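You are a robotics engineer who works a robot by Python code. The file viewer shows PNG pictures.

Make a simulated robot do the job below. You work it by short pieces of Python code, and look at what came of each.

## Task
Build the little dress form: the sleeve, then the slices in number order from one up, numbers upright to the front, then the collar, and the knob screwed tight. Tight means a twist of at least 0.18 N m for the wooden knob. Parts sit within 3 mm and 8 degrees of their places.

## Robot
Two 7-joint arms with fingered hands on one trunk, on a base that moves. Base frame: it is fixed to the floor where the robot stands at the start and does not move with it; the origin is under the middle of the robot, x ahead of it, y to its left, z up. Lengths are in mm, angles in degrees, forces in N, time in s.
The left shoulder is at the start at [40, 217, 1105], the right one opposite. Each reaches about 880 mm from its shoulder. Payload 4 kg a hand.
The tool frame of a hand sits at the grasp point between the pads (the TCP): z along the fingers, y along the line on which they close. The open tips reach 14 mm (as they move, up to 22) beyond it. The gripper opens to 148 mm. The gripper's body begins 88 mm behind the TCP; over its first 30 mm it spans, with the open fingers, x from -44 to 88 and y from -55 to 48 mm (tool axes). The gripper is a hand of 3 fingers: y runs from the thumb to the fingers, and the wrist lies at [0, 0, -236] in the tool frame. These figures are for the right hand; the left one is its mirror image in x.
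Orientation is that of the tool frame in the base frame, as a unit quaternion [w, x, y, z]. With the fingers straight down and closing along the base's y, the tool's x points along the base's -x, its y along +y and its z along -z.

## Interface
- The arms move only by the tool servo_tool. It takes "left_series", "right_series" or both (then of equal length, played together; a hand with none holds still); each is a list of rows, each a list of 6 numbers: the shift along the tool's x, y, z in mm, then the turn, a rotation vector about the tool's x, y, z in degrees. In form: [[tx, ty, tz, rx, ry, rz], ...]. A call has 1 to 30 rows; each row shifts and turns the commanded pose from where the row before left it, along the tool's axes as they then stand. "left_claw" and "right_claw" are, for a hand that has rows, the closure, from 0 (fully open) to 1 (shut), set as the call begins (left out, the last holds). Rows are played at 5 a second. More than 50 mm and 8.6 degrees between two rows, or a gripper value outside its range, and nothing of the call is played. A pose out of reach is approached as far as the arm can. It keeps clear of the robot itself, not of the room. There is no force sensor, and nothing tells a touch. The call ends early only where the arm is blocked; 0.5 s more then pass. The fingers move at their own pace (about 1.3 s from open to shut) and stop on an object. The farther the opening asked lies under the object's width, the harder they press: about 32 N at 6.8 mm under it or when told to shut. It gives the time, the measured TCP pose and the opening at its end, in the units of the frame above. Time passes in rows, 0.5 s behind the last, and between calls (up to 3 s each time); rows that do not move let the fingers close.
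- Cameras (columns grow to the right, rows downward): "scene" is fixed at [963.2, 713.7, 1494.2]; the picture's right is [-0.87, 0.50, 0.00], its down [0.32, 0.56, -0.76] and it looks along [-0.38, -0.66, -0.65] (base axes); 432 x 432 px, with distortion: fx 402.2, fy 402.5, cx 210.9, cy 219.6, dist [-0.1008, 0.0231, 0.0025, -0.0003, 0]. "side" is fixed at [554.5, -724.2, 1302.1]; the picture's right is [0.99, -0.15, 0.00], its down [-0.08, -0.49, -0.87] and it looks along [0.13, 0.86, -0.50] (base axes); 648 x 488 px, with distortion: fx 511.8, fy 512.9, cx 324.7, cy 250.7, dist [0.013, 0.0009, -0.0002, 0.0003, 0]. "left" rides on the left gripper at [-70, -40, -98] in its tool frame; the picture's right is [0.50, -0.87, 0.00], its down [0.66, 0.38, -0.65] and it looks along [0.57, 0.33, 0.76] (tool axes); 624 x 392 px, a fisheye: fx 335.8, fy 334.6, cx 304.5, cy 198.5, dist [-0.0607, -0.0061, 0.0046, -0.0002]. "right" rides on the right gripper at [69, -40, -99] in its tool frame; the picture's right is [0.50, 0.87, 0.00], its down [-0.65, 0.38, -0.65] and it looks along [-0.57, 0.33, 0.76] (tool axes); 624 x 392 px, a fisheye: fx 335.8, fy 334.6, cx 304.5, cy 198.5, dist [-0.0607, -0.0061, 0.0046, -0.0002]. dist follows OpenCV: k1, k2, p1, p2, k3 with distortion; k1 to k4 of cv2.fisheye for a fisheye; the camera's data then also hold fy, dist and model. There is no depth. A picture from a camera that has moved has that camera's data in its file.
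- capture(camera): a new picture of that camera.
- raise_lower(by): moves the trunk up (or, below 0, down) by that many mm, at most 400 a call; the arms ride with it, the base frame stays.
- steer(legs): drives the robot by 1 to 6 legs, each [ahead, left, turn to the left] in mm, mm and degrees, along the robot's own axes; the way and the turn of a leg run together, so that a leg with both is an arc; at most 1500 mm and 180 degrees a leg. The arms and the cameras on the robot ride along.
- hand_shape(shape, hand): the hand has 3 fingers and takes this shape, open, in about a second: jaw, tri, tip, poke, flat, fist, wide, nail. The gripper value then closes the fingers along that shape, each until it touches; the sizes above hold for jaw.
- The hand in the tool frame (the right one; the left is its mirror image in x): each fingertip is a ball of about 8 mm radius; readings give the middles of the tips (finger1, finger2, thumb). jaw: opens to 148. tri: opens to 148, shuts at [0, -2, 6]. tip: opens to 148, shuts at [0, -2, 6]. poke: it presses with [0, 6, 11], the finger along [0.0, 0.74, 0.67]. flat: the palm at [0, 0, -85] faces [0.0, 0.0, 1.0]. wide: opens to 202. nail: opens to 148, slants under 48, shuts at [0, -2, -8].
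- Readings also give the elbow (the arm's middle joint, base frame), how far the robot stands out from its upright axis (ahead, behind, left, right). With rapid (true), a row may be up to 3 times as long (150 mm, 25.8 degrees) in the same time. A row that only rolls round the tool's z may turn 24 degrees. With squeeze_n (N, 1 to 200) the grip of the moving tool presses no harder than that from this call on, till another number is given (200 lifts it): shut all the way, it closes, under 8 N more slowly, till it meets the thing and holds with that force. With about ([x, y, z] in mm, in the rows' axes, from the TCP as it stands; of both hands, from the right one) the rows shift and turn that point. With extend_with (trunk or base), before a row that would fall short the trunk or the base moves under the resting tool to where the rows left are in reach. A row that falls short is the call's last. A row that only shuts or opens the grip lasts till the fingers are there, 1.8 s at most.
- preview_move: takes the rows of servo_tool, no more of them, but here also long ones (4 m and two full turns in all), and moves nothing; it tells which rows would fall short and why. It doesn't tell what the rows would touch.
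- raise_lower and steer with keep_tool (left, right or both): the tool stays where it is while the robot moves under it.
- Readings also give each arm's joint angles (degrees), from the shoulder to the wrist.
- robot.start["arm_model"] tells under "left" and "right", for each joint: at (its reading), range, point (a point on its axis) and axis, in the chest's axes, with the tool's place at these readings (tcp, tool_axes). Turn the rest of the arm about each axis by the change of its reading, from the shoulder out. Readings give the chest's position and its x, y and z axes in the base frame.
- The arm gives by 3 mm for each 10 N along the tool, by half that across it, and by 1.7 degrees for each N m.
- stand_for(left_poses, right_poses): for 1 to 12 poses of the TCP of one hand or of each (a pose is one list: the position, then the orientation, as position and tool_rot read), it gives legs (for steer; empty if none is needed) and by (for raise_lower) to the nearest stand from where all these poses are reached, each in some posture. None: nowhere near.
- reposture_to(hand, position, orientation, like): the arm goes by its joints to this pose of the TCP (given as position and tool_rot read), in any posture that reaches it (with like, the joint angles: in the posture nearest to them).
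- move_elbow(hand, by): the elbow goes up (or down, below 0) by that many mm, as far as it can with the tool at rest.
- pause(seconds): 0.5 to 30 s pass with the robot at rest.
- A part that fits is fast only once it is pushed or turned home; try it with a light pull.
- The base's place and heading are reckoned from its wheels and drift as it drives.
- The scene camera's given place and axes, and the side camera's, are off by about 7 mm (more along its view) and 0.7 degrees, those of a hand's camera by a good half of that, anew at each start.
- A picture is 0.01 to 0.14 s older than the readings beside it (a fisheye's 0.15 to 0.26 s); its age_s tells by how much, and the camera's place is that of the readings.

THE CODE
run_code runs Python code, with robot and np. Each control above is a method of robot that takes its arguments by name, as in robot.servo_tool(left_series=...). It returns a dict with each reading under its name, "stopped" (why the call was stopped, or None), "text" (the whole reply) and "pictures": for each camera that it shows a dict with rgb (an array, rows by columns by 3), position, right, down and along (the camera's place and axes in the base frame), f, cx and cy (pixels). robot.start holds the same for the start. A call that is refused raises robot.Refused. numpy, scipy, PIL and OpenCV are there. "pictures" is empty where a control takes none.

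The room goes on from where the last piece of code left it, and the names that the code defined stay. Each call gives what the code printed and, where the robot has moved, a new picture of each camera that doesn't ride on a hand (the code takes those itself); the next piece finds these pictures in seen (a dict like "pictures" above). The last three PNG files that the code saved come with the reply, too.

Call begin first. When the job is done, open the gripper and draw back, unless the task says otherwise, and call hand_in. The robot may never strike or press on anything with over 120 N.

Request:
begin()

```text
The code runs in /workdir/runs/start0.
t: 0.0
left_position: [394.9, 218.0, 1069.2]
left_tool_rot: [-0.001, -0.002, 1.0, 0.0]
left_finger_gap: 147.8
left_shape: jaw
left_fingertips: [[-70.5, 40.8, 5.6], [71.3, 40.9, 6.3], [-0.1, -81.8, 5.7]]
left_joint angles: [115.4, 46.9, -83.8, 114.5, -111.5, 131.7, -66.0]
left_elbow: [283.3, 463.5, 1226.2]
right_position: [408.8, -192.2, 1050.6]
right_tool_rot: [-0.001, 0.0, 1.0, 0.001]
right_finger_gap: 148.2
right_shape: jaw
right_fingertips: [[70.9, 41.1, 5.8], [-71.2, 41.4, 6.6], [0.0, -82.0, 6.5]]
right_joint angles: [106.5, 42.4, -75.7, 113.8, -119.8, 137.3, 114.5]
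right_elbow: [317.5, -439.3, 1192.9]
trunk travel left (down, up): [-275.0, 231.0]
robot x, y, heading: [3.8, -0.4, -0.3]
stands out: [491.0, 276.0, 530.0, 511.0]
chest position: [4.4, 0.6, 1104.8]
chest axes: [[1.0, 0.0, -0.0042], [0.0, 1.0, -0.0001], [0.0042, 0.0001, 1.0]]
at 0 s; pictures: scene, side
```

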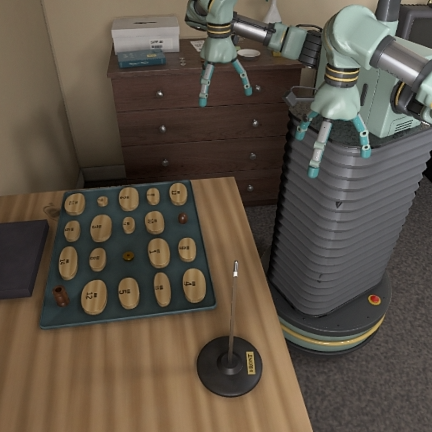

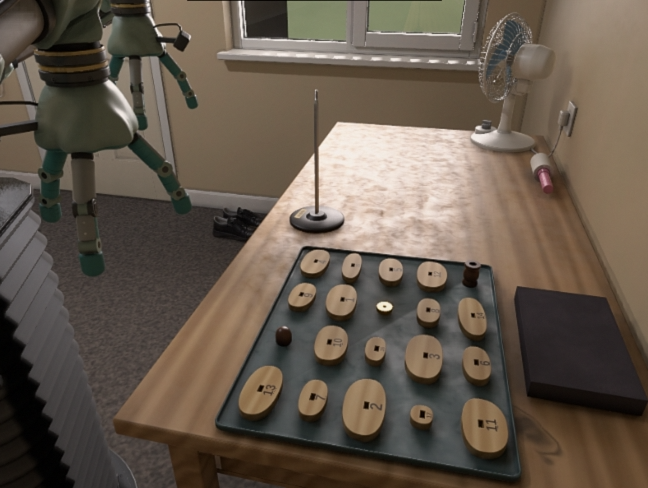

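```python
import numpy as np, cv2, os
from PIL import Image
print(robot.start.keys())
for k,v in robot.start.items():
    if k not in('pictures','text'): print(k, v)
for c,p in robot.start['pictures'].items():
    print(c,{k:v for k,v in p.items() if k!='rgb'})
def save(img,name,scale=1):
    im=Image.fromarray(np.ascontiguousarray(img))
    if scale!=1: im=im.resize((int(im.width*scale),int(im.height*scale)),Image.LANCZOS)
    im.save(name)
P=robot.start['pictures']
save(P['scene']['rgb'],'scene.png',3)
save(P['side']['rgb'],'side.png',2)
r=robot.capture(camera='right')
print(r.keys(), r['text'])
for c,p in r['pictures'].items():
    print(c,{k:v for k,v in p.items() if k!='rgb'})
save(r['pictures']['right']['rgb'],'right.png',2)
```

```text
dict_keys(['stopped', 'text', 't', 'left_position', 'left_tool_rot', 'left_finger_gap', 'left_shape', 'left_fingertips', 'left_joint angles', 'left_elbow', 'right_position', 'right_tool_rot', 'right_finger_gap', 'right_shape', 'right_fingertips', 'right_joint angles', 'right_elbow', 'trunk travel left (down, up)', 'robot x, y, heading', 'stands out', 'chest position', 'chest axes', 'pictures', 'arm_model'])
stopped None
t 0.0
left_position [394.9, 218.0, 1069.2]
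left_tool_rot [-0.001, -0.002, 1.0, 0.0]
left_finger_gap 147.8
left_shape jaw
left_fingertips [[-70.5, 40.8, 5.6], [71.3, 40.9, 6.3], [-0.1, -81.8, 5.7]]
left_joint angles [115.4, 46.9, -83.8, 114.5, -111.5, 131.7, -66.0]
left_elbow [283.3, 463.5, 1226.2]
right_position [408.8, -192.2, 1050.6]
right_tool_rot [-0.001, 0.0, 1.0, 0.001]
right_finger_gap 148.2
right_shape jaw
right_fingertips [[70.9, 41.1, 5.8], [-71.2, 41.4, 6.6], [0.0, -82.0, 6.5]]
right_joint angles [106.5, 42.4, -75.7, 113.8, -119.8, 137.3, 114.5]
right_elbow [317.5, -439.3, 1192.9]
trunk travel left (down, up) [-275.0, 231.0]
robot x, y, heading [3.8, -0.4, -0.3]
stands out [491.0, 276.0, 530.0, 511.0]
chest position [4.4, 0.6, 1104.8]
chest axes [[1.0, 0.0, -0.0042], [0.0, 1.0, -0.0001], [0.0042, 0.0001, 1.0]]
arm_model {'left': {'at': [115.42, 46.9, -83.79, 114.47, -111.48, 131.75, -66.01], 'range': [[-66.0, 170.0], [-23.0, 147.0], [-147.0, 147.0], [2.0, 144.0], [-164.0, 164.0], [-164.0, 164.0], [-172.0, 172.0]], 'point': [[35.4, 146.3, 1.0], [35.4, 216.4, 1.0], [102.9, 296.4, 33.4], [278.6, 462.7, 121.4], [329.5, 392.4, 157.1], [385.8, 218.4, 204.7], [386.1, 218.4, 149.7]], 'axis': [[0.0, -1.0, -0.0001], [-0.4329, -0.0001, 0.9014], [-0.6159, -0.7301, -0.2959], [0.5016, -0.0738, -0.862], [-0.2978, 0.9207, -0.2521], [0.3464, 0.7927, 0.5017], [-0.0068, 0.0011, 1.0]], 'slides': [False, False, False, False, False, False, False], 'tcp': [387.4, 218.2, -31.0], 'tool_axes': [[-1.0, -0.0028, -0.0068], [-0.0028, 1.0, -0.0011], [0.0068, -0.0011, -1.0]]}, 'right': {'at': [106.47, 42.36, -75.7, 113.81, -119.81, 137.26, 114.46], 'range': [[-66.0, 170.0], [-23.0, 147.0], [-147.0, 147.0], [2.0, 144.0], [-164.0, 164.0], [-164.0, 164.0], [-172.0, 172.0]], 'point': [[35.4, -146.5, 1.0], [35.4, -216.7, 0.9], [112.9, -290.5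, 24.2], [310.5, -441.3, 91.3], [356.4, -368.7, 129.2], [398.2, -193.6, 186.3], [398.6, -193.6, 131.3]], 'axis': [[0.0, -1.0, -0.0001], [0.2875, 0.0001, -0.9578], [0.7077, -0.6739, 0.2124], [-0.438, -0.1826, 0.8802], [0.2215, 0.9271, 0.3025], [-0.3553, 0.7883, -0.5023], [0.007, 0.0004, -1.0]], 'slides': [False, False, False, False, False, False, False], 'tcp': [399.9, -193.5, -49.4], 'tool_axes': [[-1.0, -0.0004, -0.007], [-0.0004, 1.0, 0.0004], [0.007, 0.0004, -1.0]]}}
scene {'position': array([ 963.2,  713.7, 1494.2]), 'right': array([-0.8688,  0.4952,  0.    ]), 'down': array([ 0.3203,  0.562 , -0.7626]), 'along': array([-0.3776, -0.6625, -0.6469]), 'f': 402.2, 'cx': 210.9, 'cy': 219.6, 'fy': 402.5, 'dist': array([-0.1008,  0.0231,  0.0025, -0.0003,  0.    ]), 'model': 'radial', 'age_s': 0.095}
right {'position': array([ 342.1, -233.3, 1151.6]), 'right': array([-4.999e-01,  8.661e-01,  2.000e-04]), 'down': array([0.6557, 0.3783, 0.6534]), 'along': array([ 0.5658,  0.3268, -0.757 ]), 'f': 335.8, 'cx': 304.5, 'cy': 198.5, 'fy': 334.6, 'dist': array([-0.0607, -0.0061,  0.0046, -0.0002]), 'model': 'fisheye', 'age_s': 0.162}
left {'position': array([ 465.9,  179.6, 1167. ]), 'right': array([-0.498 , -0.8671,  0.0019]), 'down': array([-0.6547,  0.3775,  0.6548]), 'along': array([-0.5686,  0.3249, -0.7557]), 'f': 335.8, 'cx': 304.5, 'cy': 198.5, 'fy': 334.6, 'dist': array([-0.0607, -0.0061,  0.0046, -0.0002]), 'model': 'fisheye', 'age_s': 0.225}
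side {'position': array([ 554.5, -724.2, 1302.1]), 'right': array([ 0.9881, -0.1539,  0.    ]), 'down': array([-0.0765, -0.4915, -0.8675]), 'along': array([ 0.1335,  0.8572, -0.4974]), 'f': 511.8, 'cx': 324.7, 'cy': 250.7, 'fy': 512.9, 'dist': array([ 0.013 ,  0.0009, -0.0002,  0.0003,  0.    ]), 'model': 'radial', 'age_s': 0.084}
dict_keys(['stopped', 'text', 'taken', 'pictures']) taken
right {'position': array([ 342.1, -233.3, 1151.6]), 'right': array([-4.999e-01,  8.661e-01,  2.000e-04]), 'down': array([0.6557, 0.3783, 0.6534]), 'along': array([ 0.5658,  0.3268, -0.757 ]), 'f': 335.8, 'cx': 304.5, 'cy': 198.5, 'fy': 334.6, 'dist': array([-0.0607, -0.0061,  0.0046, -0.0002]), 'model': 'fisheye', 'age_s': 0.162}
at 0 s; pictures: scene.png, side.png, right.png
```

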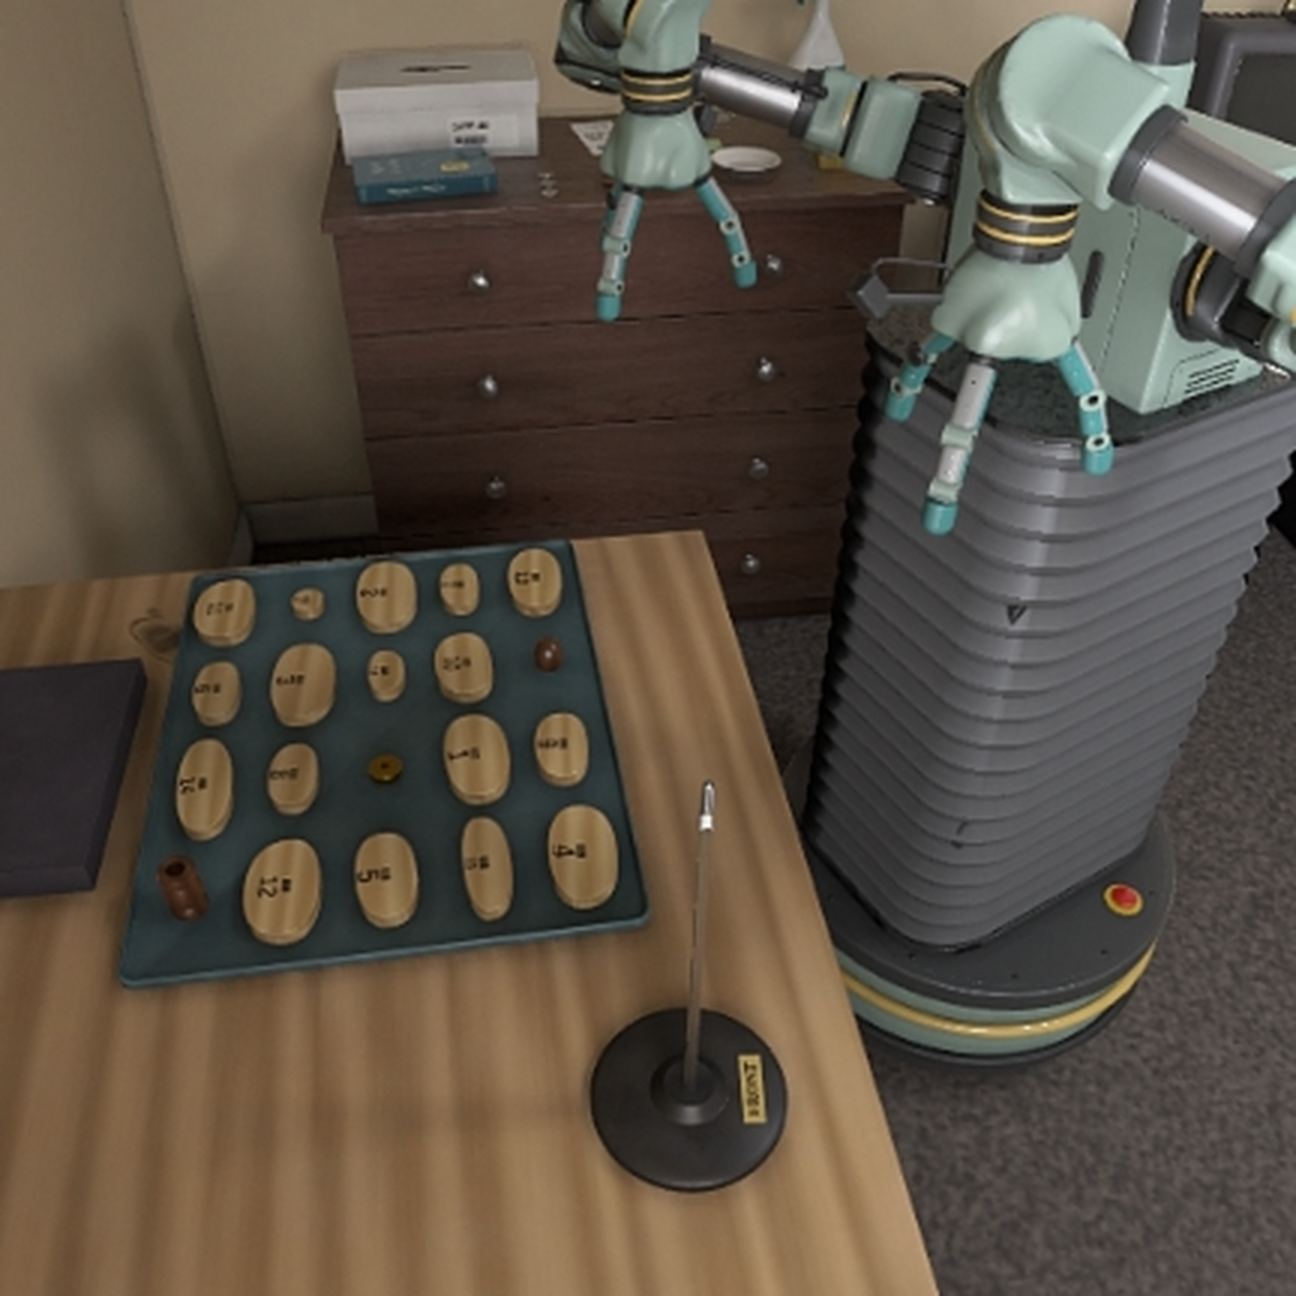

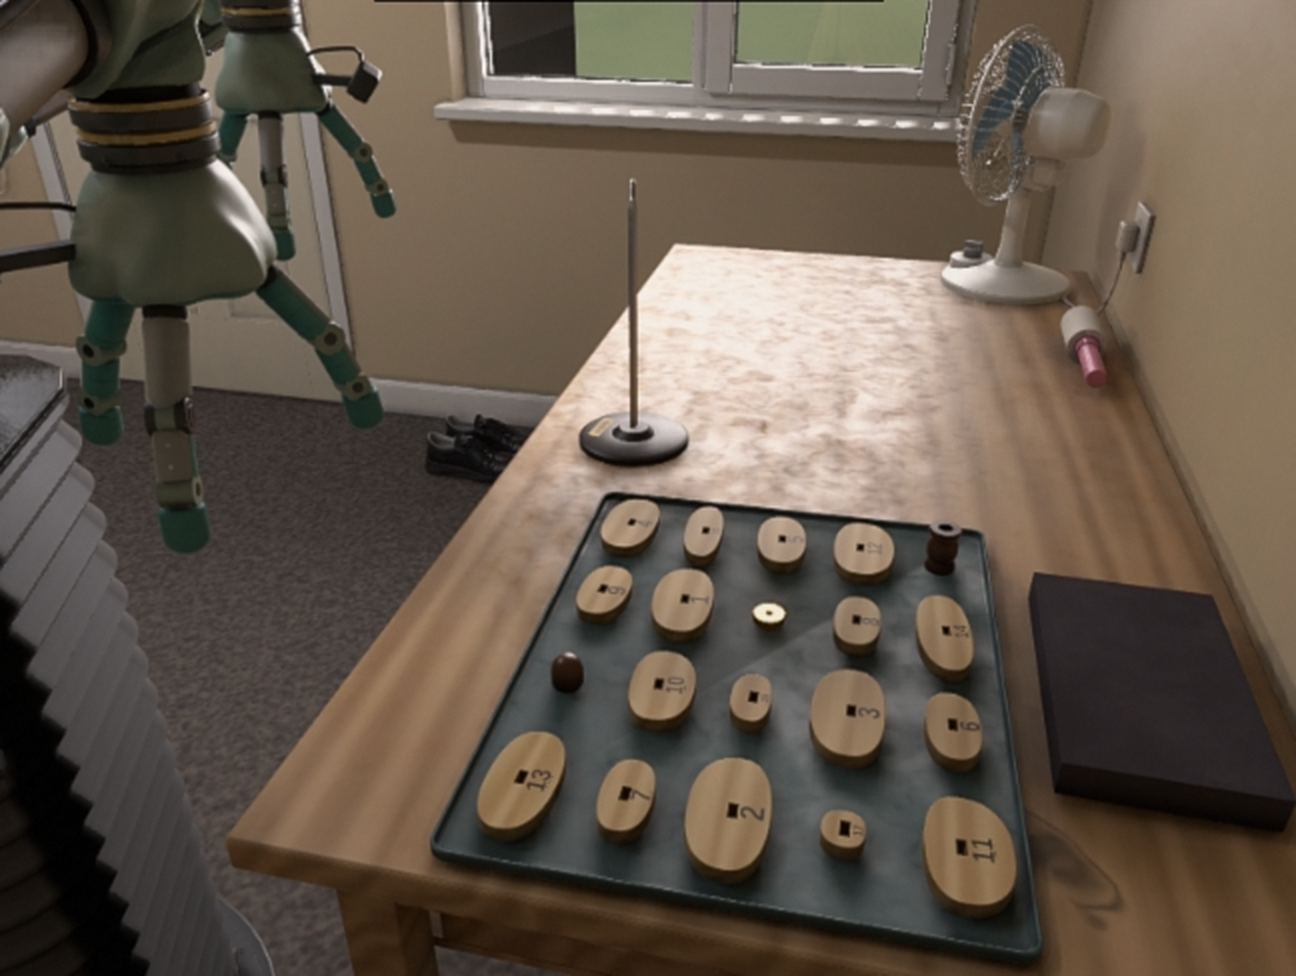

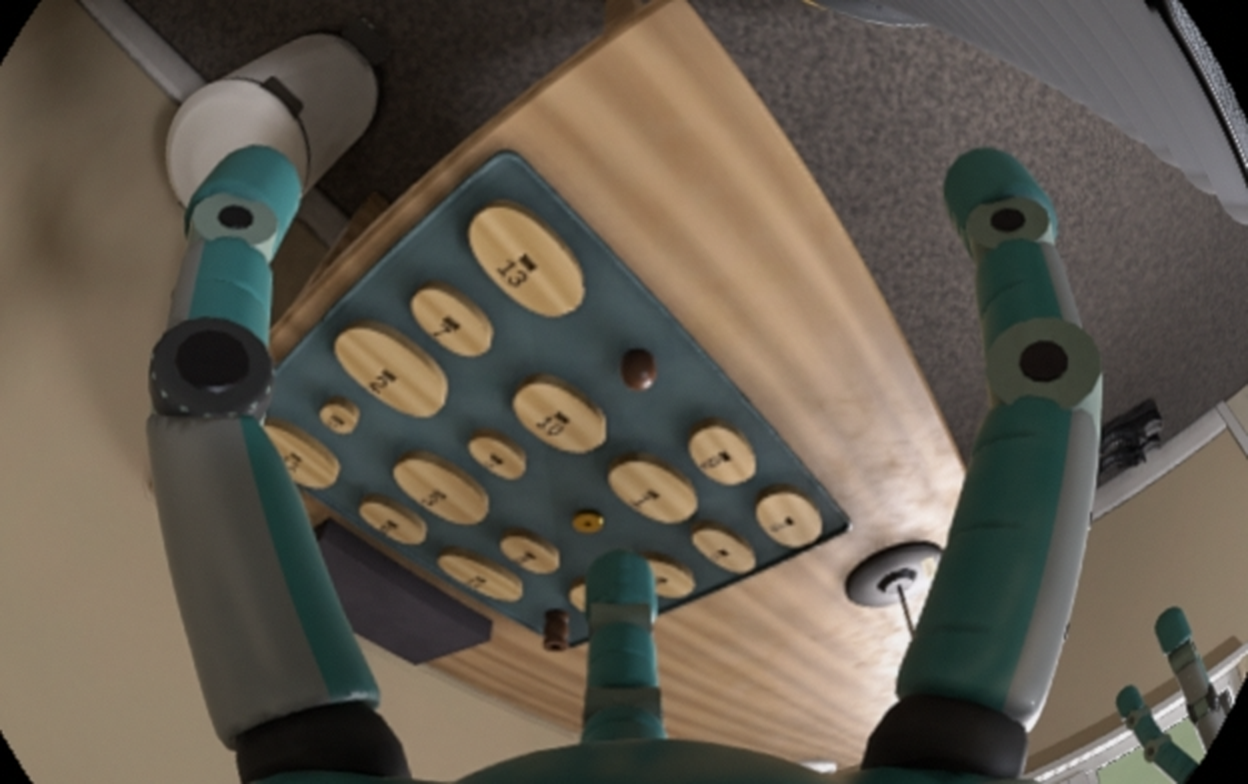

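```python
from scipy.spatial.transform import Rotation as Rot
from scipy.optimize import least_squares
np.set_printoptions(precision=2,suppress=True,linewidth=160)
def camR(p):
    M=np.array([p['right'],p['down'],p['along']],float)
    U,S,Vt=np.linalg.svd(M); return U@Vt
def Kof(p): return np.array([[p['f'],0,p['cx']],[0,p['fy'],p['cy']],[0,0,1.]])
def proj(p,X):
    X=np.atleast_2d(np.array(X,float)); Xc=(X-p['position'])@camR(p).T
    d=np.array(p['dist'],float)
    if p['model']=='fisheye':
        r=np.hypot(Xc[:,0],Xc[:,1]); th=np.arctan2(r,Xc[:,2])
        td=th*(1+d[0]*th**2+d[1]*th**4+d[2]*th**6+d[3]*th**8)
        s=td/np.maximum(r,1e-9)
        return np.c_[p['f']*Xc[:,0]*s+p['cx'],p['fy']*Xc[:,1]*s+p['cy']]
    x=Xc[:,0]/Xc[:,2];y=Xc[:,1]/Xc[:,2];r2=x*x+y*y
    k=1+d[0]*r2+d[1]*r2**2+d[4]*r2**3
    xd=x*k+2*d[2]*x*y+d[3]*(r2+2*x*x); yd=y*k+d[2]*(r2+2*y*y)+2*d[3]*x*y
    return np.c_[p['f']*xd+p['cx'],p['fy']*yd+p['cy']]
def rays(p,uv):
    uv=np.atleast_2d(np.array(uv,float)); d=np.array(p['dist'],float)
    if p['model']=='fisheye':
        x=(uv[:,0]-p['cx'])/p['f'];y=(uv[:,1]-p['cy'])/p['fy'];td=np.hypot(x,y);th=td.copy()
        for i in range(12):
            f=th*(1+d[0]*th**2+d[1]*th**4+d[2]*th**6+d[3]*th**8)-td
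            g=1+3*d[0]*th**2+5*d[1]*th**4+7*d[2]*th**6+9*d[3]*th**8
            th-=f/g
        s=np.sin(th)/np.maximum(td,1e-9); v=np.c_[x*s,y*s,np.cos(th)]
    else:
        n=cv2.undistortPoints(uv.reshape(-1,1,2),Kof(p),d).reshape(-1,2)
        v=np.c_[n,np.ones(len(n))]; v/=np.linalg.norm(v,axis=1)[:,None]
    return v@camR(p)
def onz(p,uv,z):
    v=rays(p,uv); t=(z-p['position'][2])/v[:,2]; return p['position']+v*t[:,None]
def tri(obs):
    A=np.zeros((3,3));b=np.zeros(3)
    for p,uv in obs:
        v=rays(p,uv)[0];M=np.eye(3)-np.outer(v,v);A+=M;b+=M@p['position']
    X=np.linalg.solve(A,b)
    return X,[np.round(proj(p,X)[0]-uv,1) for p,uv in obs]
sc,sd,rt=P['scene'],P['side'],r['pictures']['right']
def f3(u,v):return ((u+.5)/3-.5,(v+.5)/3-.5)
def f2(u,v):return ((u+.5)/2-.5,(v+.5)/2-.5)
print('rod tip',tri([(sc,f3(709,783)),(sd,f2(632,180))]))
print('rod foot',tri([(sc,f3(690,1090)),(sd,f2(633,428))]))
print('collar',tri([(sc,f3(385,766)),(sd,f2(769,612)),(rt,f2(588,522))]))
print('knob',tri([(sc,f3(548,655)),(sd,f2(567,672)),(rt,f2(638,369))]))
print('sleeve top',tri([(sc,f3(175,868)),(sd,f2(945,528)),(rt,f2(555,644))]))
print('13',tri([(sc,f3(535,577)),(sd,f2(521,777)),(rt,f2(528,263))]))
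print('12',tri([(sc,f3(286,886)),(sd,f2(860,547))]))
print('table corner',tri([(sc,f3(702,531)),(sd,f2(229,838))]))
```

```text
rod tip (array([ 712.99,  366.2 , 1056.32]), [array([ 4.8, -2.4]), array([3.6, 1.4])])
rod foot (array([714.03, 370.32, 767.25]), [array([ 4.5, -1.7]), array([3.9, 0.9])])
collar (array([780.  ,  -9.33, 764.44]), [array([4.8, 0.6]), array([3.9, 0.1]), array([-2.7,  1.6])])
knob (array([596.02, -69.11, 769.6 ]), [array([ 4.1, -0.2]), array([ 4.7, -0.7]), array([-3.8, -0.2])])
sleeve top (array([965.08,  50.33, 797.86]), [array([5.9, 1.5]), array([3.9, 0.4]), array([-1.9,  2.4])])
13 (array([ 554.45, -180.13,  771.76]), [array([3.9, 0.3]), array([ 5.7, -2.1]), array([-5.6, -1. ])])
12 (array([895.67,  75.73, 769.15]), [array([ 4.2, -0.3]), array([ 5. , -0.4])])
table corner (array([ 353.17, -196.29,  755.57]), [array([ 1.5, -1. ]), array([4.2, 1.6])])
at 0 s; pictures: none, as the robot has not moved
```

```python
z=750
for n,uv in dict(corner=(702,531),edge1=(820,915),edge2=(938,1290),short=(0,589),trayA=(572,541),trayB=(650,920),trayC=(122,985),trayD=(192,575),base=(690,1100)).items():
    print('scene',n,onz(sc,f3(*uv),z))
for n,uv in dict(corner=(229,838),far=(676,244),trayA=(432,850),trayB=(606,494),trayC=(985,532),trayD=(1040,950),base=(633,440),wall=(1085,272)).items():
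    print('side',n,onz(sd,f2(*uv),z))
r=robot.capture(camera='left'); save(r['pictures']['left']['rgb'],'left.png',2)
save(sd['rgb'][230:488,200:540],'sidec.png',4)
```

```text
scene corner [[ 356.16 -200.54  750.  ]]
scene edge1 [[554.22 284.76 750.  ]]
scene edge2 [[659.26 550.56 750.  ]]
scene short [[1052.51 -481.69  750.  ]]
scene trayA [[ 488.47 -253.85  750.  ]]
scene trayB [[669.66 223.82 750.  ]]
scene trayC [[1039.37   85.7   750.  ]]
scene trayD [[ 865.18 -400.28  750.  ]]
scene base [[722.09 367.21 750.  ]]
side corner [[ 344.8  -186.99  750.  ]]
side far [[ 905.83 1204.96  750.  ]]
side trayA [[ 483.04 -219.47  750.  ]]
side trayB [[657.68 251.87 750.  ]]
side trayC [[1034.11  112.64  750.  ]]
side trayD [[ 854.31 -354.94  750.  ]]
side base [[705.6  379.07 750.  ]]
side wall [[1589.22  915.3   750.  ]]
at 0 s; pictures: left.png, sidec.png
```

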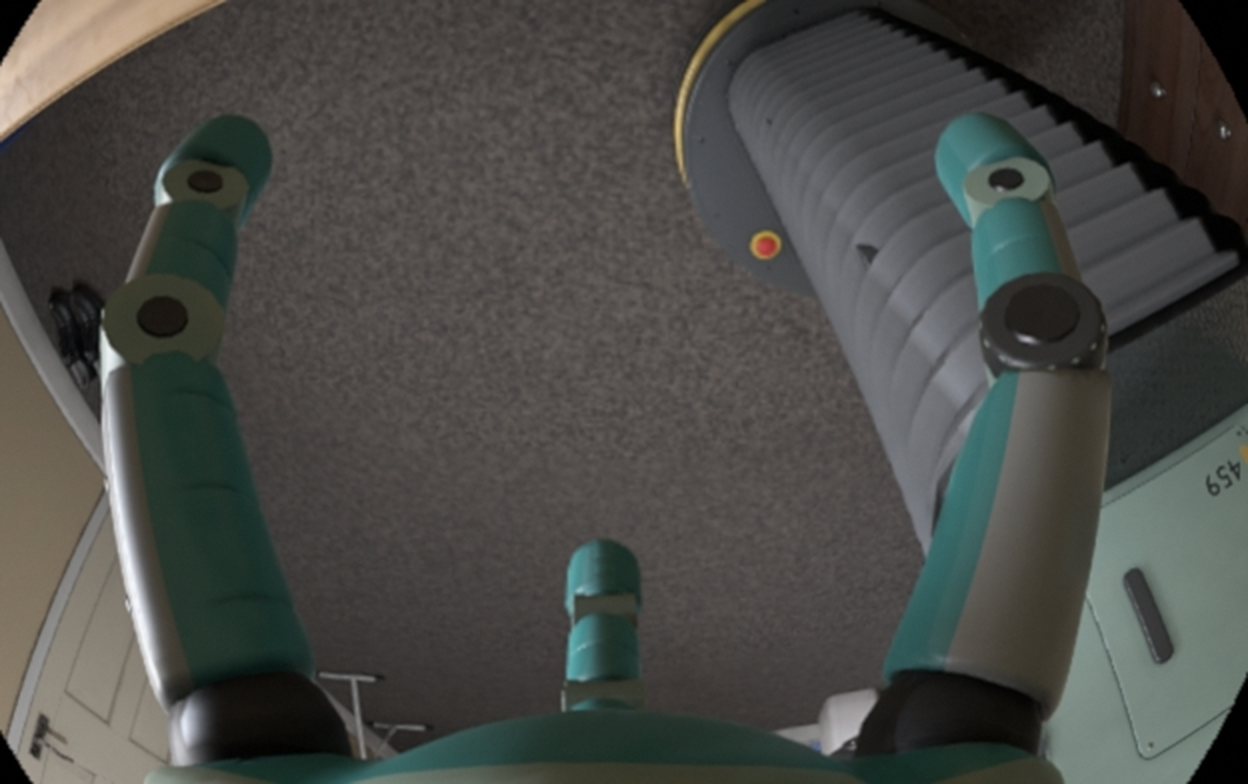

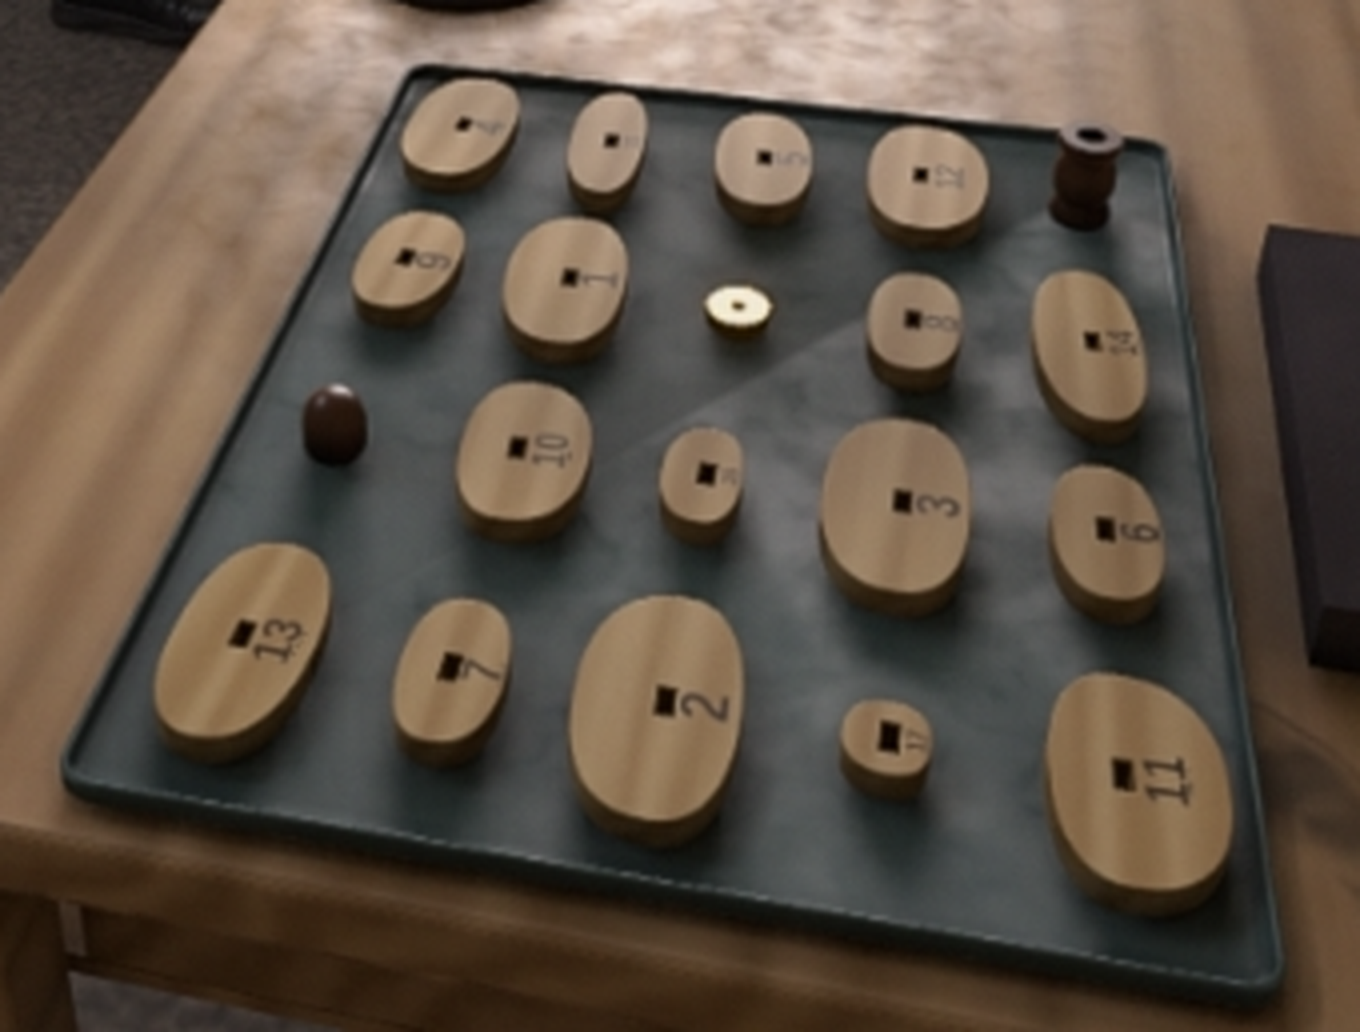

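```python
AM=robot.start['arm_model']
def fk(hand,q):
    m=AM[hand];R=np.eye(3);t=np.zeros(3);pts=[]
    for i in range(7):
        a=np.array(m['axis'][i]);a=a/np.linalg.norm(a);p=np.array(m['point'][i])
        pts.append(R@p+t)
        Ri=Rot.from_rotvec(a*np.radians(q[i]-m['at'][i])).as_matrix()
        t=t+R@(p-Ri@p);R=R@Ri
    return R@np.array(m['tcp'])+t,R@np.array(m['tool_axes']).T,pts
for h in('left','right'):
    m=AM[h];p=np.array(m['point']);print(h,np.linalg.norm(p[3]-p[1]),np.linalg.norm(p[5]-p[3]))
    for e in (2,10,20,30,45):
        q=np.array(m['at']);q[3]=e;_,_,pts=fk(h,q);print(e,np.linalg.norm(pts[5]-pts[1]))
TA=np.radians(-21.7);U=np.array([np.cos(TA),np.sin(TA),0]);V=np.array([-np.sin(TA),np.cos(TA),0]);O=np.array([350,-193,0.])
def uv_(X): X=np.array(X,float)-O; return np.round([X@U,X@V],0)
def fromuv(u,v,z): return O+u*U+v*V+np.array([0,0,z])
holes_side={4:(464,124),15:(611,141),5:(764,158),12:(920,174),9:(405,258),1:(569,277),8:(912,319),14:(1093,341),10:(517,448),16:(707,473),3:(902,501),6:(1105,528),13:(242,633),7:(450,667),2:(665,701),17:(889,737),11:(1123,774)}
H0={}
for k,(a,b) in holes_side.items():
    X=onz(sd,((a+.5)/4-.5+200,(b+.5)/4-.5+230),770)[0];H0[k]=X;print(k,X,uv_(X))
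print('robot',uv_([0,0,0]))
def Rdown(yaw):
    # tool pointing down, turned by yaw about base z from the start orientation
    return Rot.from_euler('z',yaw,degrees=True).as_matrix()@np.diag([-1,1,-1.])
def quat(R):
    q=Rot.from_matrix(R).as_quat();return [float(q[3]),float(q[0]),float(q[1]),float(q[2])]
def Rq(q): return Rot.from_quat([q[1],q[2],q[3],q[0]]).as_matrix()
poses=[list(H0[k]+[0,0,0])+quat(Rdown(0)) for k in (11,13,14,4)]+[[965,50,790]+quat(Rdown(0)),[713,368,1090]+quat(Rdown(0))]
poses=[[float(x) for x in p] for p in poses]
print(robot.stand_for(right_poses=poses)['text'])
print(robot.stand_for(left_poses=poses)['text'])
```

```text
left 366.47795295215235 279.48742368843716
2 644.0628591016136
10 645.946758163515
20 643.9569204826585
30 637.1563482448641
45 618.0655421040534
right 366.46600115153933 279.4129202452886
2 643.977612461796
10 645.8603873930504
20 643.8698631173584
30 637.0694090336074
45 617.9802972563928
4 [672.99 155.81 770.  ] [171. 444.]
15 [743.11 128.25 770.  ] [246. 444.]
5 [814.21 101.   770.  ] [323. 445.]
12 [885.08  75.15 770.  ] [398. 447.]
9 [630.03  42.68 770.  ] [173. 323.]
1 [701.08  16.53 770.  ] [249. 324.]
8 [842.85 -37.36 770.  ] [400. 327.]
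14 [914.24 -64.33 770.  ] [477. 328.]
10 [659.09 -95.94 770.  ] [251. 204.]
16 [ 730.38 -122.21  770.  ] [327. 206.]
3 [ 800.73 -149.54  770.  ] [403. 207.]
6 [ 871.78 -175.77  770.  ] [478. 209.]
13 [ 546.09 -180.4   770.  ] [178.  84.]
7 [ 617.12 -207.91  770.  ] [254.  85.]
2 [ 687.82 -234.67  770.  ] [329.  86.]
17 [ 758.57 -261.63  770.  ] [405.  87.]
11 [ 829.58 -288.33  770.  ] [481.  89.]
robot [-397.   50.]
legs: [[225.0, 150.0, 0.0], [0.0, 0.0, 60.0]]
by: 0.0
legs: [[150.0, 75.0, 0.0], [0.0, 0.0, -90.0]]
by: 0.0
at 0 s; pictures: scene, side
```

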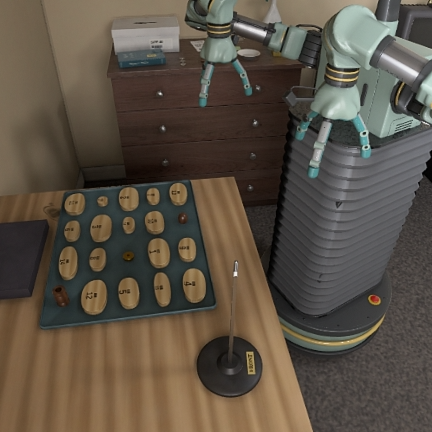

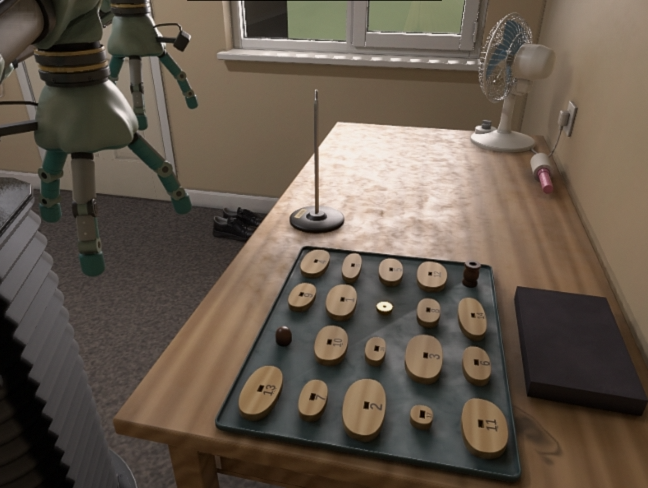

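```python
img=cv2.resize(sc['rgb'],None,fx=3,fy=3,interpolation=cv2.INTER_CUBIC).copy()
def drawpoly(img,p,X,s,col,closed=True,th=1):
    q=((proj(p,X)+.5)*s-.5)
    cv2.polylines(img,[np.round(q*16).astype(np.int32)],closed,col,th,cv2.LINE_AA,4)
a=np.linspace(0,2*np.pi,80)
for z,rr,c in((150,276,(255,0,0)),(750,200,(0,255,0)),(750,240,(255,255,0)),(250,200,(0,255,0)),(250,240,(255,255,0)),(900,200,(0,255,255)),(900,240,(255,0,255))):
    drawpoly(img,sc,np.c_[rr*np.cos(a),rr*np.sin(a),0*a+z],3,c)
save(img[200:1150,700:],'a.png',1)
def ik(hand,p,R,q0,w=0.02):
    m=AM[hand];rg=np.array(m['range']);mid=rg.mean(1);half=(rg[:,1]-rg[:,0])/2
    def f(q):
        t,Rr,_=fk(hand,q)
        return np.r_[t-p,np.degrees(Rot.from_matrix(Rr@R.T).as_rotvec())*3,w*10*((q-mid)/half)**3]
    s=least_squares(f,np.clip(q0,rg[:,0]+.01,rg[:,1]-.01),bounds=(rg[:,0],rg[:,1]),max_nfev=60)
    return s.x,np.linalg.norm(s.fun[:6])
def test(uc,vc,hd,zc,yaws=(0,)):
    C=fromuv(uc,vc,zc);Rb=Rot.from_euler('z',hd-21.7,degrees=True).as_matrix()
    print('stand',uc,vc,hd,zc,C)
    for n,(u,v,z) in {'11':(481,89,765),'slv':(480,450,780),'13':(178,84,765),'9':(173,323,765),'9up':(173,323,1100),'4':(171,444,765),'rodhi':(130,655,1100),'rodlo':(130,655,990)}.items():
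        p=Rb.T@(fromuv(u,v,z)-C);R=Rb.T@Rdown(-21.7+90)
        q,e=ik('right',p,R,np.array(AM['right']['at'])*[1,1,1,1,1,1,0]);print('  ',n,np.round(q),round(e,1))
test(-280,375,45,1105);test(-280,375,45,1180);test(-290,350,60,1140)
```

```text
stand -280 375 45 1105 [ 228.5   258.95 1105.  ]
   11 [  69.   79.  -89.   48. -106.   88.  -14.] 0.0
   slv [  82.   43.  -93.   42. -116.   95.   14.] 0.0
   13 [  62.  119. -102.  129. -121.   63.   41.] 0.0
   9 [  59.   80.  -81.  137. -138.   95.   74.] 0.0
   9up [ 141.   72. -100.  123. -114.  148.   43.] 0.0
   4 [  73.   59.  -91.  126. -137.  100.   83.] 0.0
   rodhi [ 119.   22.  -94.   84. -107.  124.   65.] 0.0
   rodlo [ 105.   25.  -91.   95. -114.  115.   77.] 0.0
stand -280 375 45 1180 [ 228.5   258.95 1180.  ]
   11 [  64.   72. -101.   36.  -85.   74.  -16.] 0.0
   slv [  74.   37.  -93.   29. -110.   86.   11.] 0.0
   13 [  41.  107. -102.  122. -128.   40.   63.] 0.0
   9 [  49.   76.  -84.  130. -145.   84.   79.] 0.0
   9up [ 123.   78.  -92.  132. -115.  137.   52.] 0.0
   4 [  62.   57.  -91.  120. -143.   92.   84.] 0.0
   rodhi [ 107.   24.  -88.   92. -116.  122.   72.] 0.0
   rodlo [ 100.   25.  -97.   98. -113.  104.   84.] 0.0
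stand -290 350 60 1140 [ 209.96  239.42 1140.  ]
   11 [ 45.  93. -93.  49. -71.  68. -14.] 0.0
   slv [  75.   64.  -92.   52. -111.   88.   22.] 0.0
   13 [  36.  122. -114.  126. -128.   22.   76.] 0.0
   9 [  31.   95.  -71.  138. -139.   72.   92.] 0.0
   9up [ 170.   86. -126.  133. -128.  164.   40.] 16.9
   4 [  60.   75.  -87.  129. -139.   90.   91.] 0.0
   rodhi [ 115.   39.  -92.   96. -115.  128.   73.] 0.0
   rodlo [ 102.   43.  -92.  104. -118.  115.   84.] 0.0
at 0 s; pictures: a.png
```

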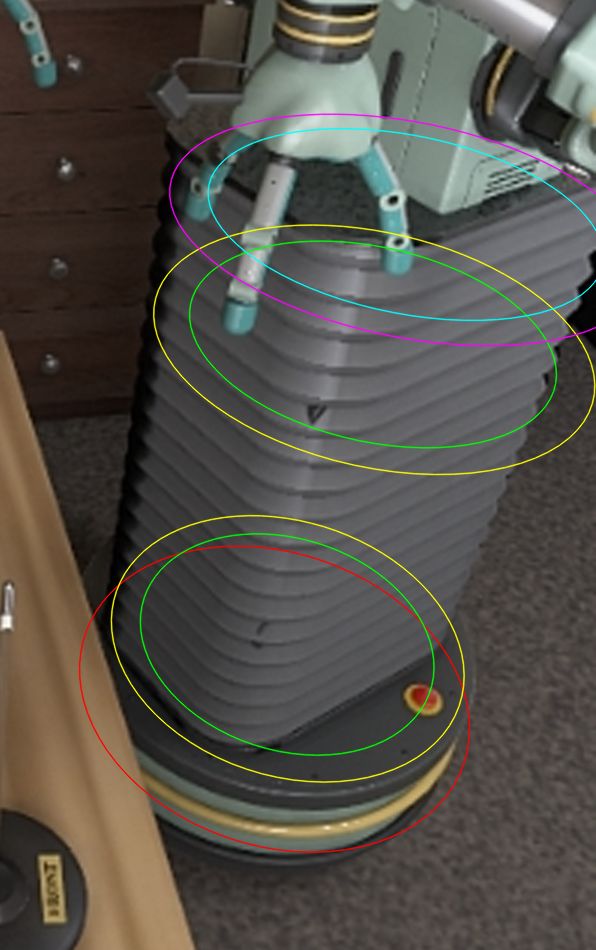

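```python
S=robot.raise_lower(by=110);print(S['stopped'],S['right_position'],S['left_position'])
S=robot.steer(legs=[[0,0,23.6]]);print(S['stopped'],S['robot x, y, heading'])
x,y,h=S['robot x, y, heading'];d=fromuv(-288,375,0)[:2]-[x,y];hh=np.radians(h)
leg=[float(d@[np.cos(hh),np.sin(hh)]),float(d@[-np.sin(hh),np.cos(hh)]),0];print(leg)
S=robot.steer(legs=[leg]);print(S['text'])
r=robot.capture(camera='right');save(r['pictures']['right']['rgb'],'right.png',2)
```

```text
None [409.8, -192.9, 1159.4] [396.7, 218.0, 1177.5]
None [-0.8, -1.0, 23.3]
[307.7645440462953, 153.71272840972017, 0]
t: 7.1
left_position: [499.0, 622.8, 1178.8]
left_tool_rot: [-0.001, -0.206, 0.979, -0.001]
left_finger_gap: 147.8
left_shape: jaw
left_fingertips: [[-70.5, 40.8, 5.6], [71.3, 40.9, 6.3], [-0.1, -81.8, 5.7]]
left_joint angles: [115.7, 46.8, -83.7, 114.3, -111.4, 132.1, -66.3]
left_elbow: [297.5, 798.2, 1333.6]
right_position: [675.7, 250.1, 1160.3]
right_tool_rot: [-0.001, -0.205, 0.979, 0.0]
right_finger_gap: 148.2
right_shape: jaw
right_fingertips: [[70.9, 41.1, 5.8], [-71.2, 41.4, 6.6], [0.0, -82.0, 6.5]]
right_joint angles: [106.9, 42.3, -75.7, 113.6, -119.6, 137.5, 114.2]
right_elbow: [691.6, -11.7, 1305.1]
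trunk travel left (down, up): [-383.0, 123.0]
robot x, y, heading: [225.2, 261.8, 23.7]
stands out: [491.0, 276.0, 529.0, 511.0]
chest position: [228.8, 265.2, 1210.7]
chest axes: [[0.916, 0.4012, -0.0036], [-0.4012, 0.916, 0.0], [0.0033, 0.0015, 1.0]]
at 7 s; pictures: scene, side, right.png
```

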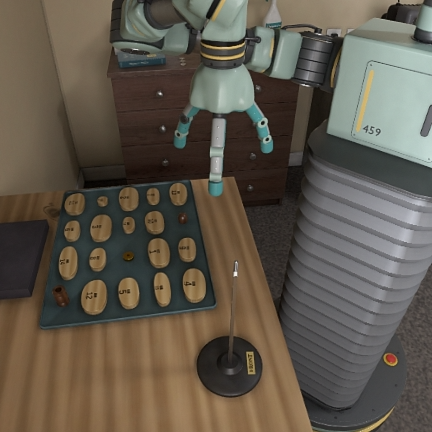

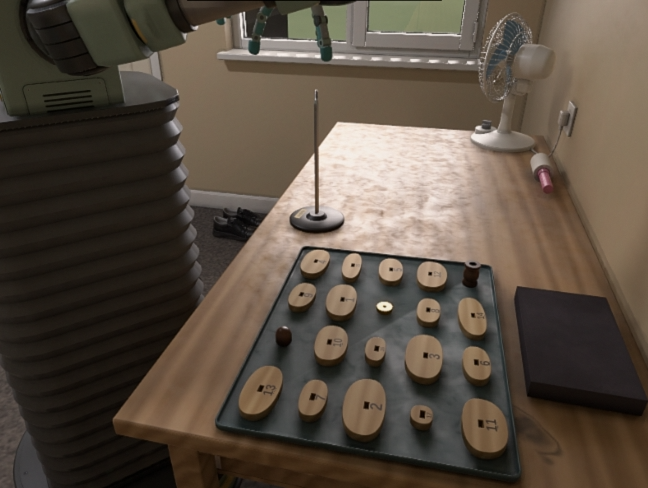

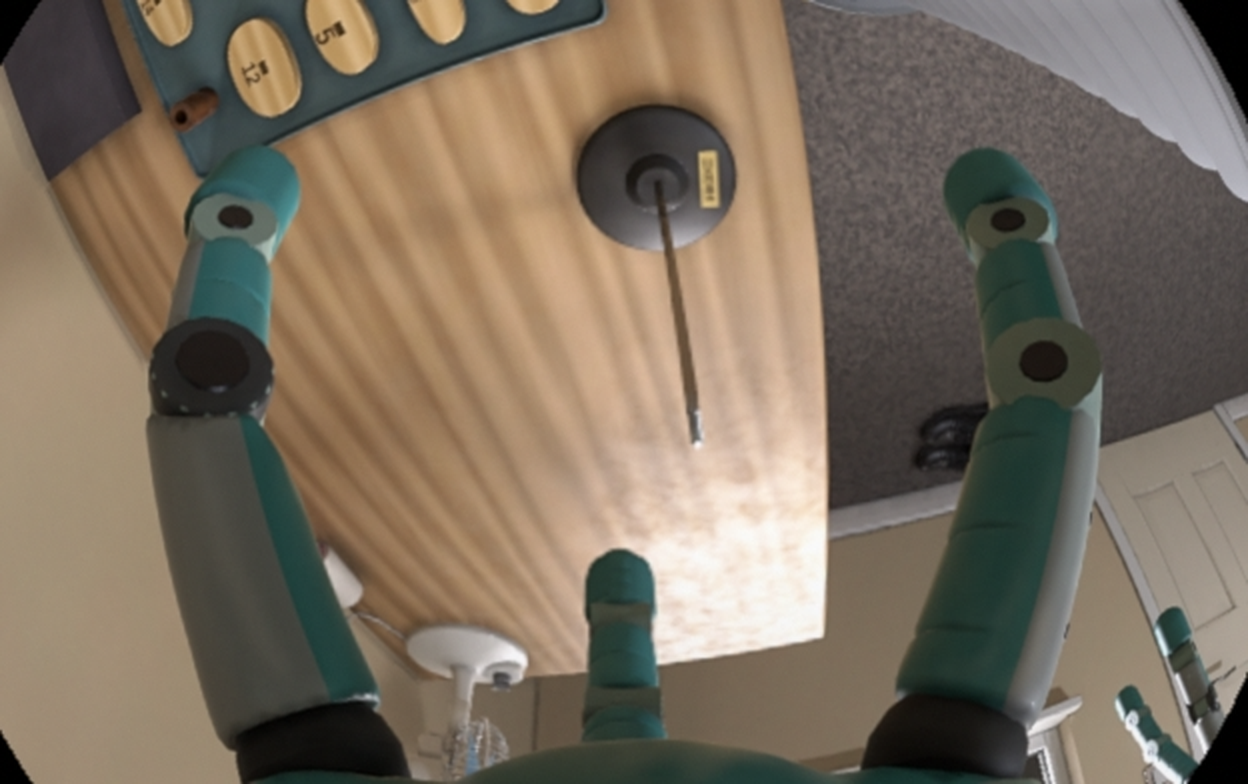

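```python
def RT(psi): return Rdown(-21.7+psi)
def pose(h='right'): return np.array(S[h+'_position'],float),Rq(S[h+'_tool_rot'])
def rows_for(p0,R0,p1,R1,step=40,rstep=8,rv=None,ease=False,nmin=1):
    if rv is None: rv=Rot.from_matrix(R1@R0.T).as_rotvec()
    n=int(max(nmin,np.ceil(np.linalg.norm(p1-p0)/step),np.ceil(np.degrees(np.linalg.norm(rv))/rstep)))
    ts=np.linspace(0,1,n+1)
    if ease and n>=2:
        w=np.r_[.3,.65,np.ones(max(n-1,0)),.65,.3];ts=np.r_[0,np.cumsum(w)/w.sum()]
    rows=[];pp,Rp=p0,R0
    for t in ts[1:]:
        p=p0+(p1-p0)*t;R=Rot.from_rotvec(rv*t).as_matrix()@R0
        rows.append([float(x) for x in np.r_[Rp.T@(p-pp),np.degrees(Rot.from_matrix(Rp.T@R).as_rotvec())]]);pp,Rp=p,R
    return rows
class Stop(Exception):pass
def play(rows,h='right',claw=None,check=True,**kw):
    global S
    for i in range(0,len(rows),30):
        a={h+'_series':rows[i:i+30]};a.update(kw)
        if claw is not None:a[h+'_claw']=float(claw)
        S=robot.servo_tool(**a)
        if S['stopped']:
            print('STOPPED',S['stopped'],S[h+'_position'],S[h+'_joint angles'])
            if check: raise Stop(S['stopped'])
            return
def yawof(R):
    y=R[:,1];return np.degrees(np.arctan2(-y@U,y@V))
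def move(p,R=None,h='right',claw=None,step=40,rstep=8,turn=None,ease=True,fix=0,tol=0.25,**kw):
    p=np.array(p,float);p0,R0=pose(h)
    if R is None:R=R0
    rv=Rot.from_matrix(R@R0.T).as_rotvec()
    if turn is not None and rv[2]*turn<0 and np.linalg.norm(rv)>0.3:
        a=np.linalg.norm(rv);rv=rv/a*(a-2*np.pi)
    play(rows_for(p0,R0,p,R,step,rstep,rv,ease),h,claw,**kw)
    for i in range(fix):
        p0,R0=pose(h)
        if np.linalg.norm(p0-p)<tol and np.degrees(Rot.from_matrix(R@R0.T).magnitude())<0.25:break
        play(rows_for(p0,R0,p,R)+[[0]*6],h)
def st(h='right'):
    p,R=pose(h);print(h,'t',S['t'],'p',p,'uv',uv_(p),'yaw %.1f tilt %.2f'%(yawof(R),np.degrees(np.arccos(-R[2,2]))),'gap',S[h+'_finger_gap'],'q',S[h+'_joint angles'],'chest z',S['chest position'][2])
def wait(t=0.5):
    global S
    S=robot.pause(seconds=t)
def cap(c='right'):
    p=robot.capture(camera=c)['pictures'][c]
    if c in('left','right'):p['tcp'],p['R']=pose(c);p['tips']=np.array(S[c+'_fingertips']);p['gap']=S[c+'_finger_gap']
    return p
move(fromuv(230,330,1100),RT(90));st()
S=robot.raise_lower(by=-60);st()
move(fromuv(330,330,930),RT(90));st();wait();st()
p=cap();views=[p];save(p['rgb'],'right.png',2);print(S['text'])
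print(p['position'],p['tcp']+p['R']@[69,-40,-99])
```

```text
right t 9.5 p [ 686.3   29.4 1098.5] uv [230. 331.] yaw 90.1 tilt 0.36 gap 148.2 q [113.9, 80.4, -90.1, 124.7, -124.2, 135.9, 41.0] chest z 1211.7
right t 11.0 p [ 685.3   29.2 1040.1] uv [229. 330.] yaw 89.9 tilt 0.11 gap 148.2 q [115.1, 80.3, -91.3, 124.6, -123.8, 135.7, 41.1] chest z 1150.7
right t 13.6 p [778.2  -9.1 931.3] uv [330. 329.] yaw 90.1 tilt 0.16 gap 148.2 q [98.4, 79.9, -96.3, 107.3, -124.5, 111.3, 36.4] chest z 1150.8
right t 14.1 p [778.2  -9.2 931.4] uv [330. 329.] yaw 89.9 tilt 0.00 gap 148.2 q [98.4, 79.9, -96.3, 107.2, -124.4, 111.3, 36.3] chest z 1150.8
t: 14.1
left_position: [499.0, 622.4, 1117.8]
left_tool_rot: [-0.001, -0.206, 0.979, 0.0]
left_finger_gap: 147.8
left_shape: jaw
left_fingertips: [[-70.5, 40.8, 5.6], [71.3, 40.9, 6.3], [-0.1, -81.8, 5.7]]
left_joint angles: [115.8, 46.8, -83.9, 114.1, -111.4, 132.0, -66.4]
left_elbow: [299.8, 800.3, 1272.0]
right_position: [778.2, -9.2, 931.4]
right_tool_rot: [0.0, -0.561, 0.828, 0.0]
right_finger_gap: 148.2
right_shape: jaw
right_fingertips: [[70.9, 41.1, 5.8], [-71.2, 41.4, 6.6], [0.0, -82.0, 6.5]]
right_joint angles: [98.4, 79.9, -96.3, 107.2, -124.4, 111.3, 36.3]
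right_elbow: [572.8, -204.9, 1160.8]
trunk travel left (down, up): [-323.0, 183.0]
robot x, y, heading: [225.2, 261.8, 23.7]
stands out: [491.0, 276.0, 528.0, 638.0]
chest position: [228.6, 264.6, 1150.8]
chest axes: [[0.916, 0.4012, -0.0036], [-0.4012, 0.916, 0.0009], [0.0036, 0.0006, 1.0]]
[ 788.7  -85.6 1030.9] [ 789.77  -88.11 1030.4 ]
at 14 s; pictures: scene, side, right.png
```

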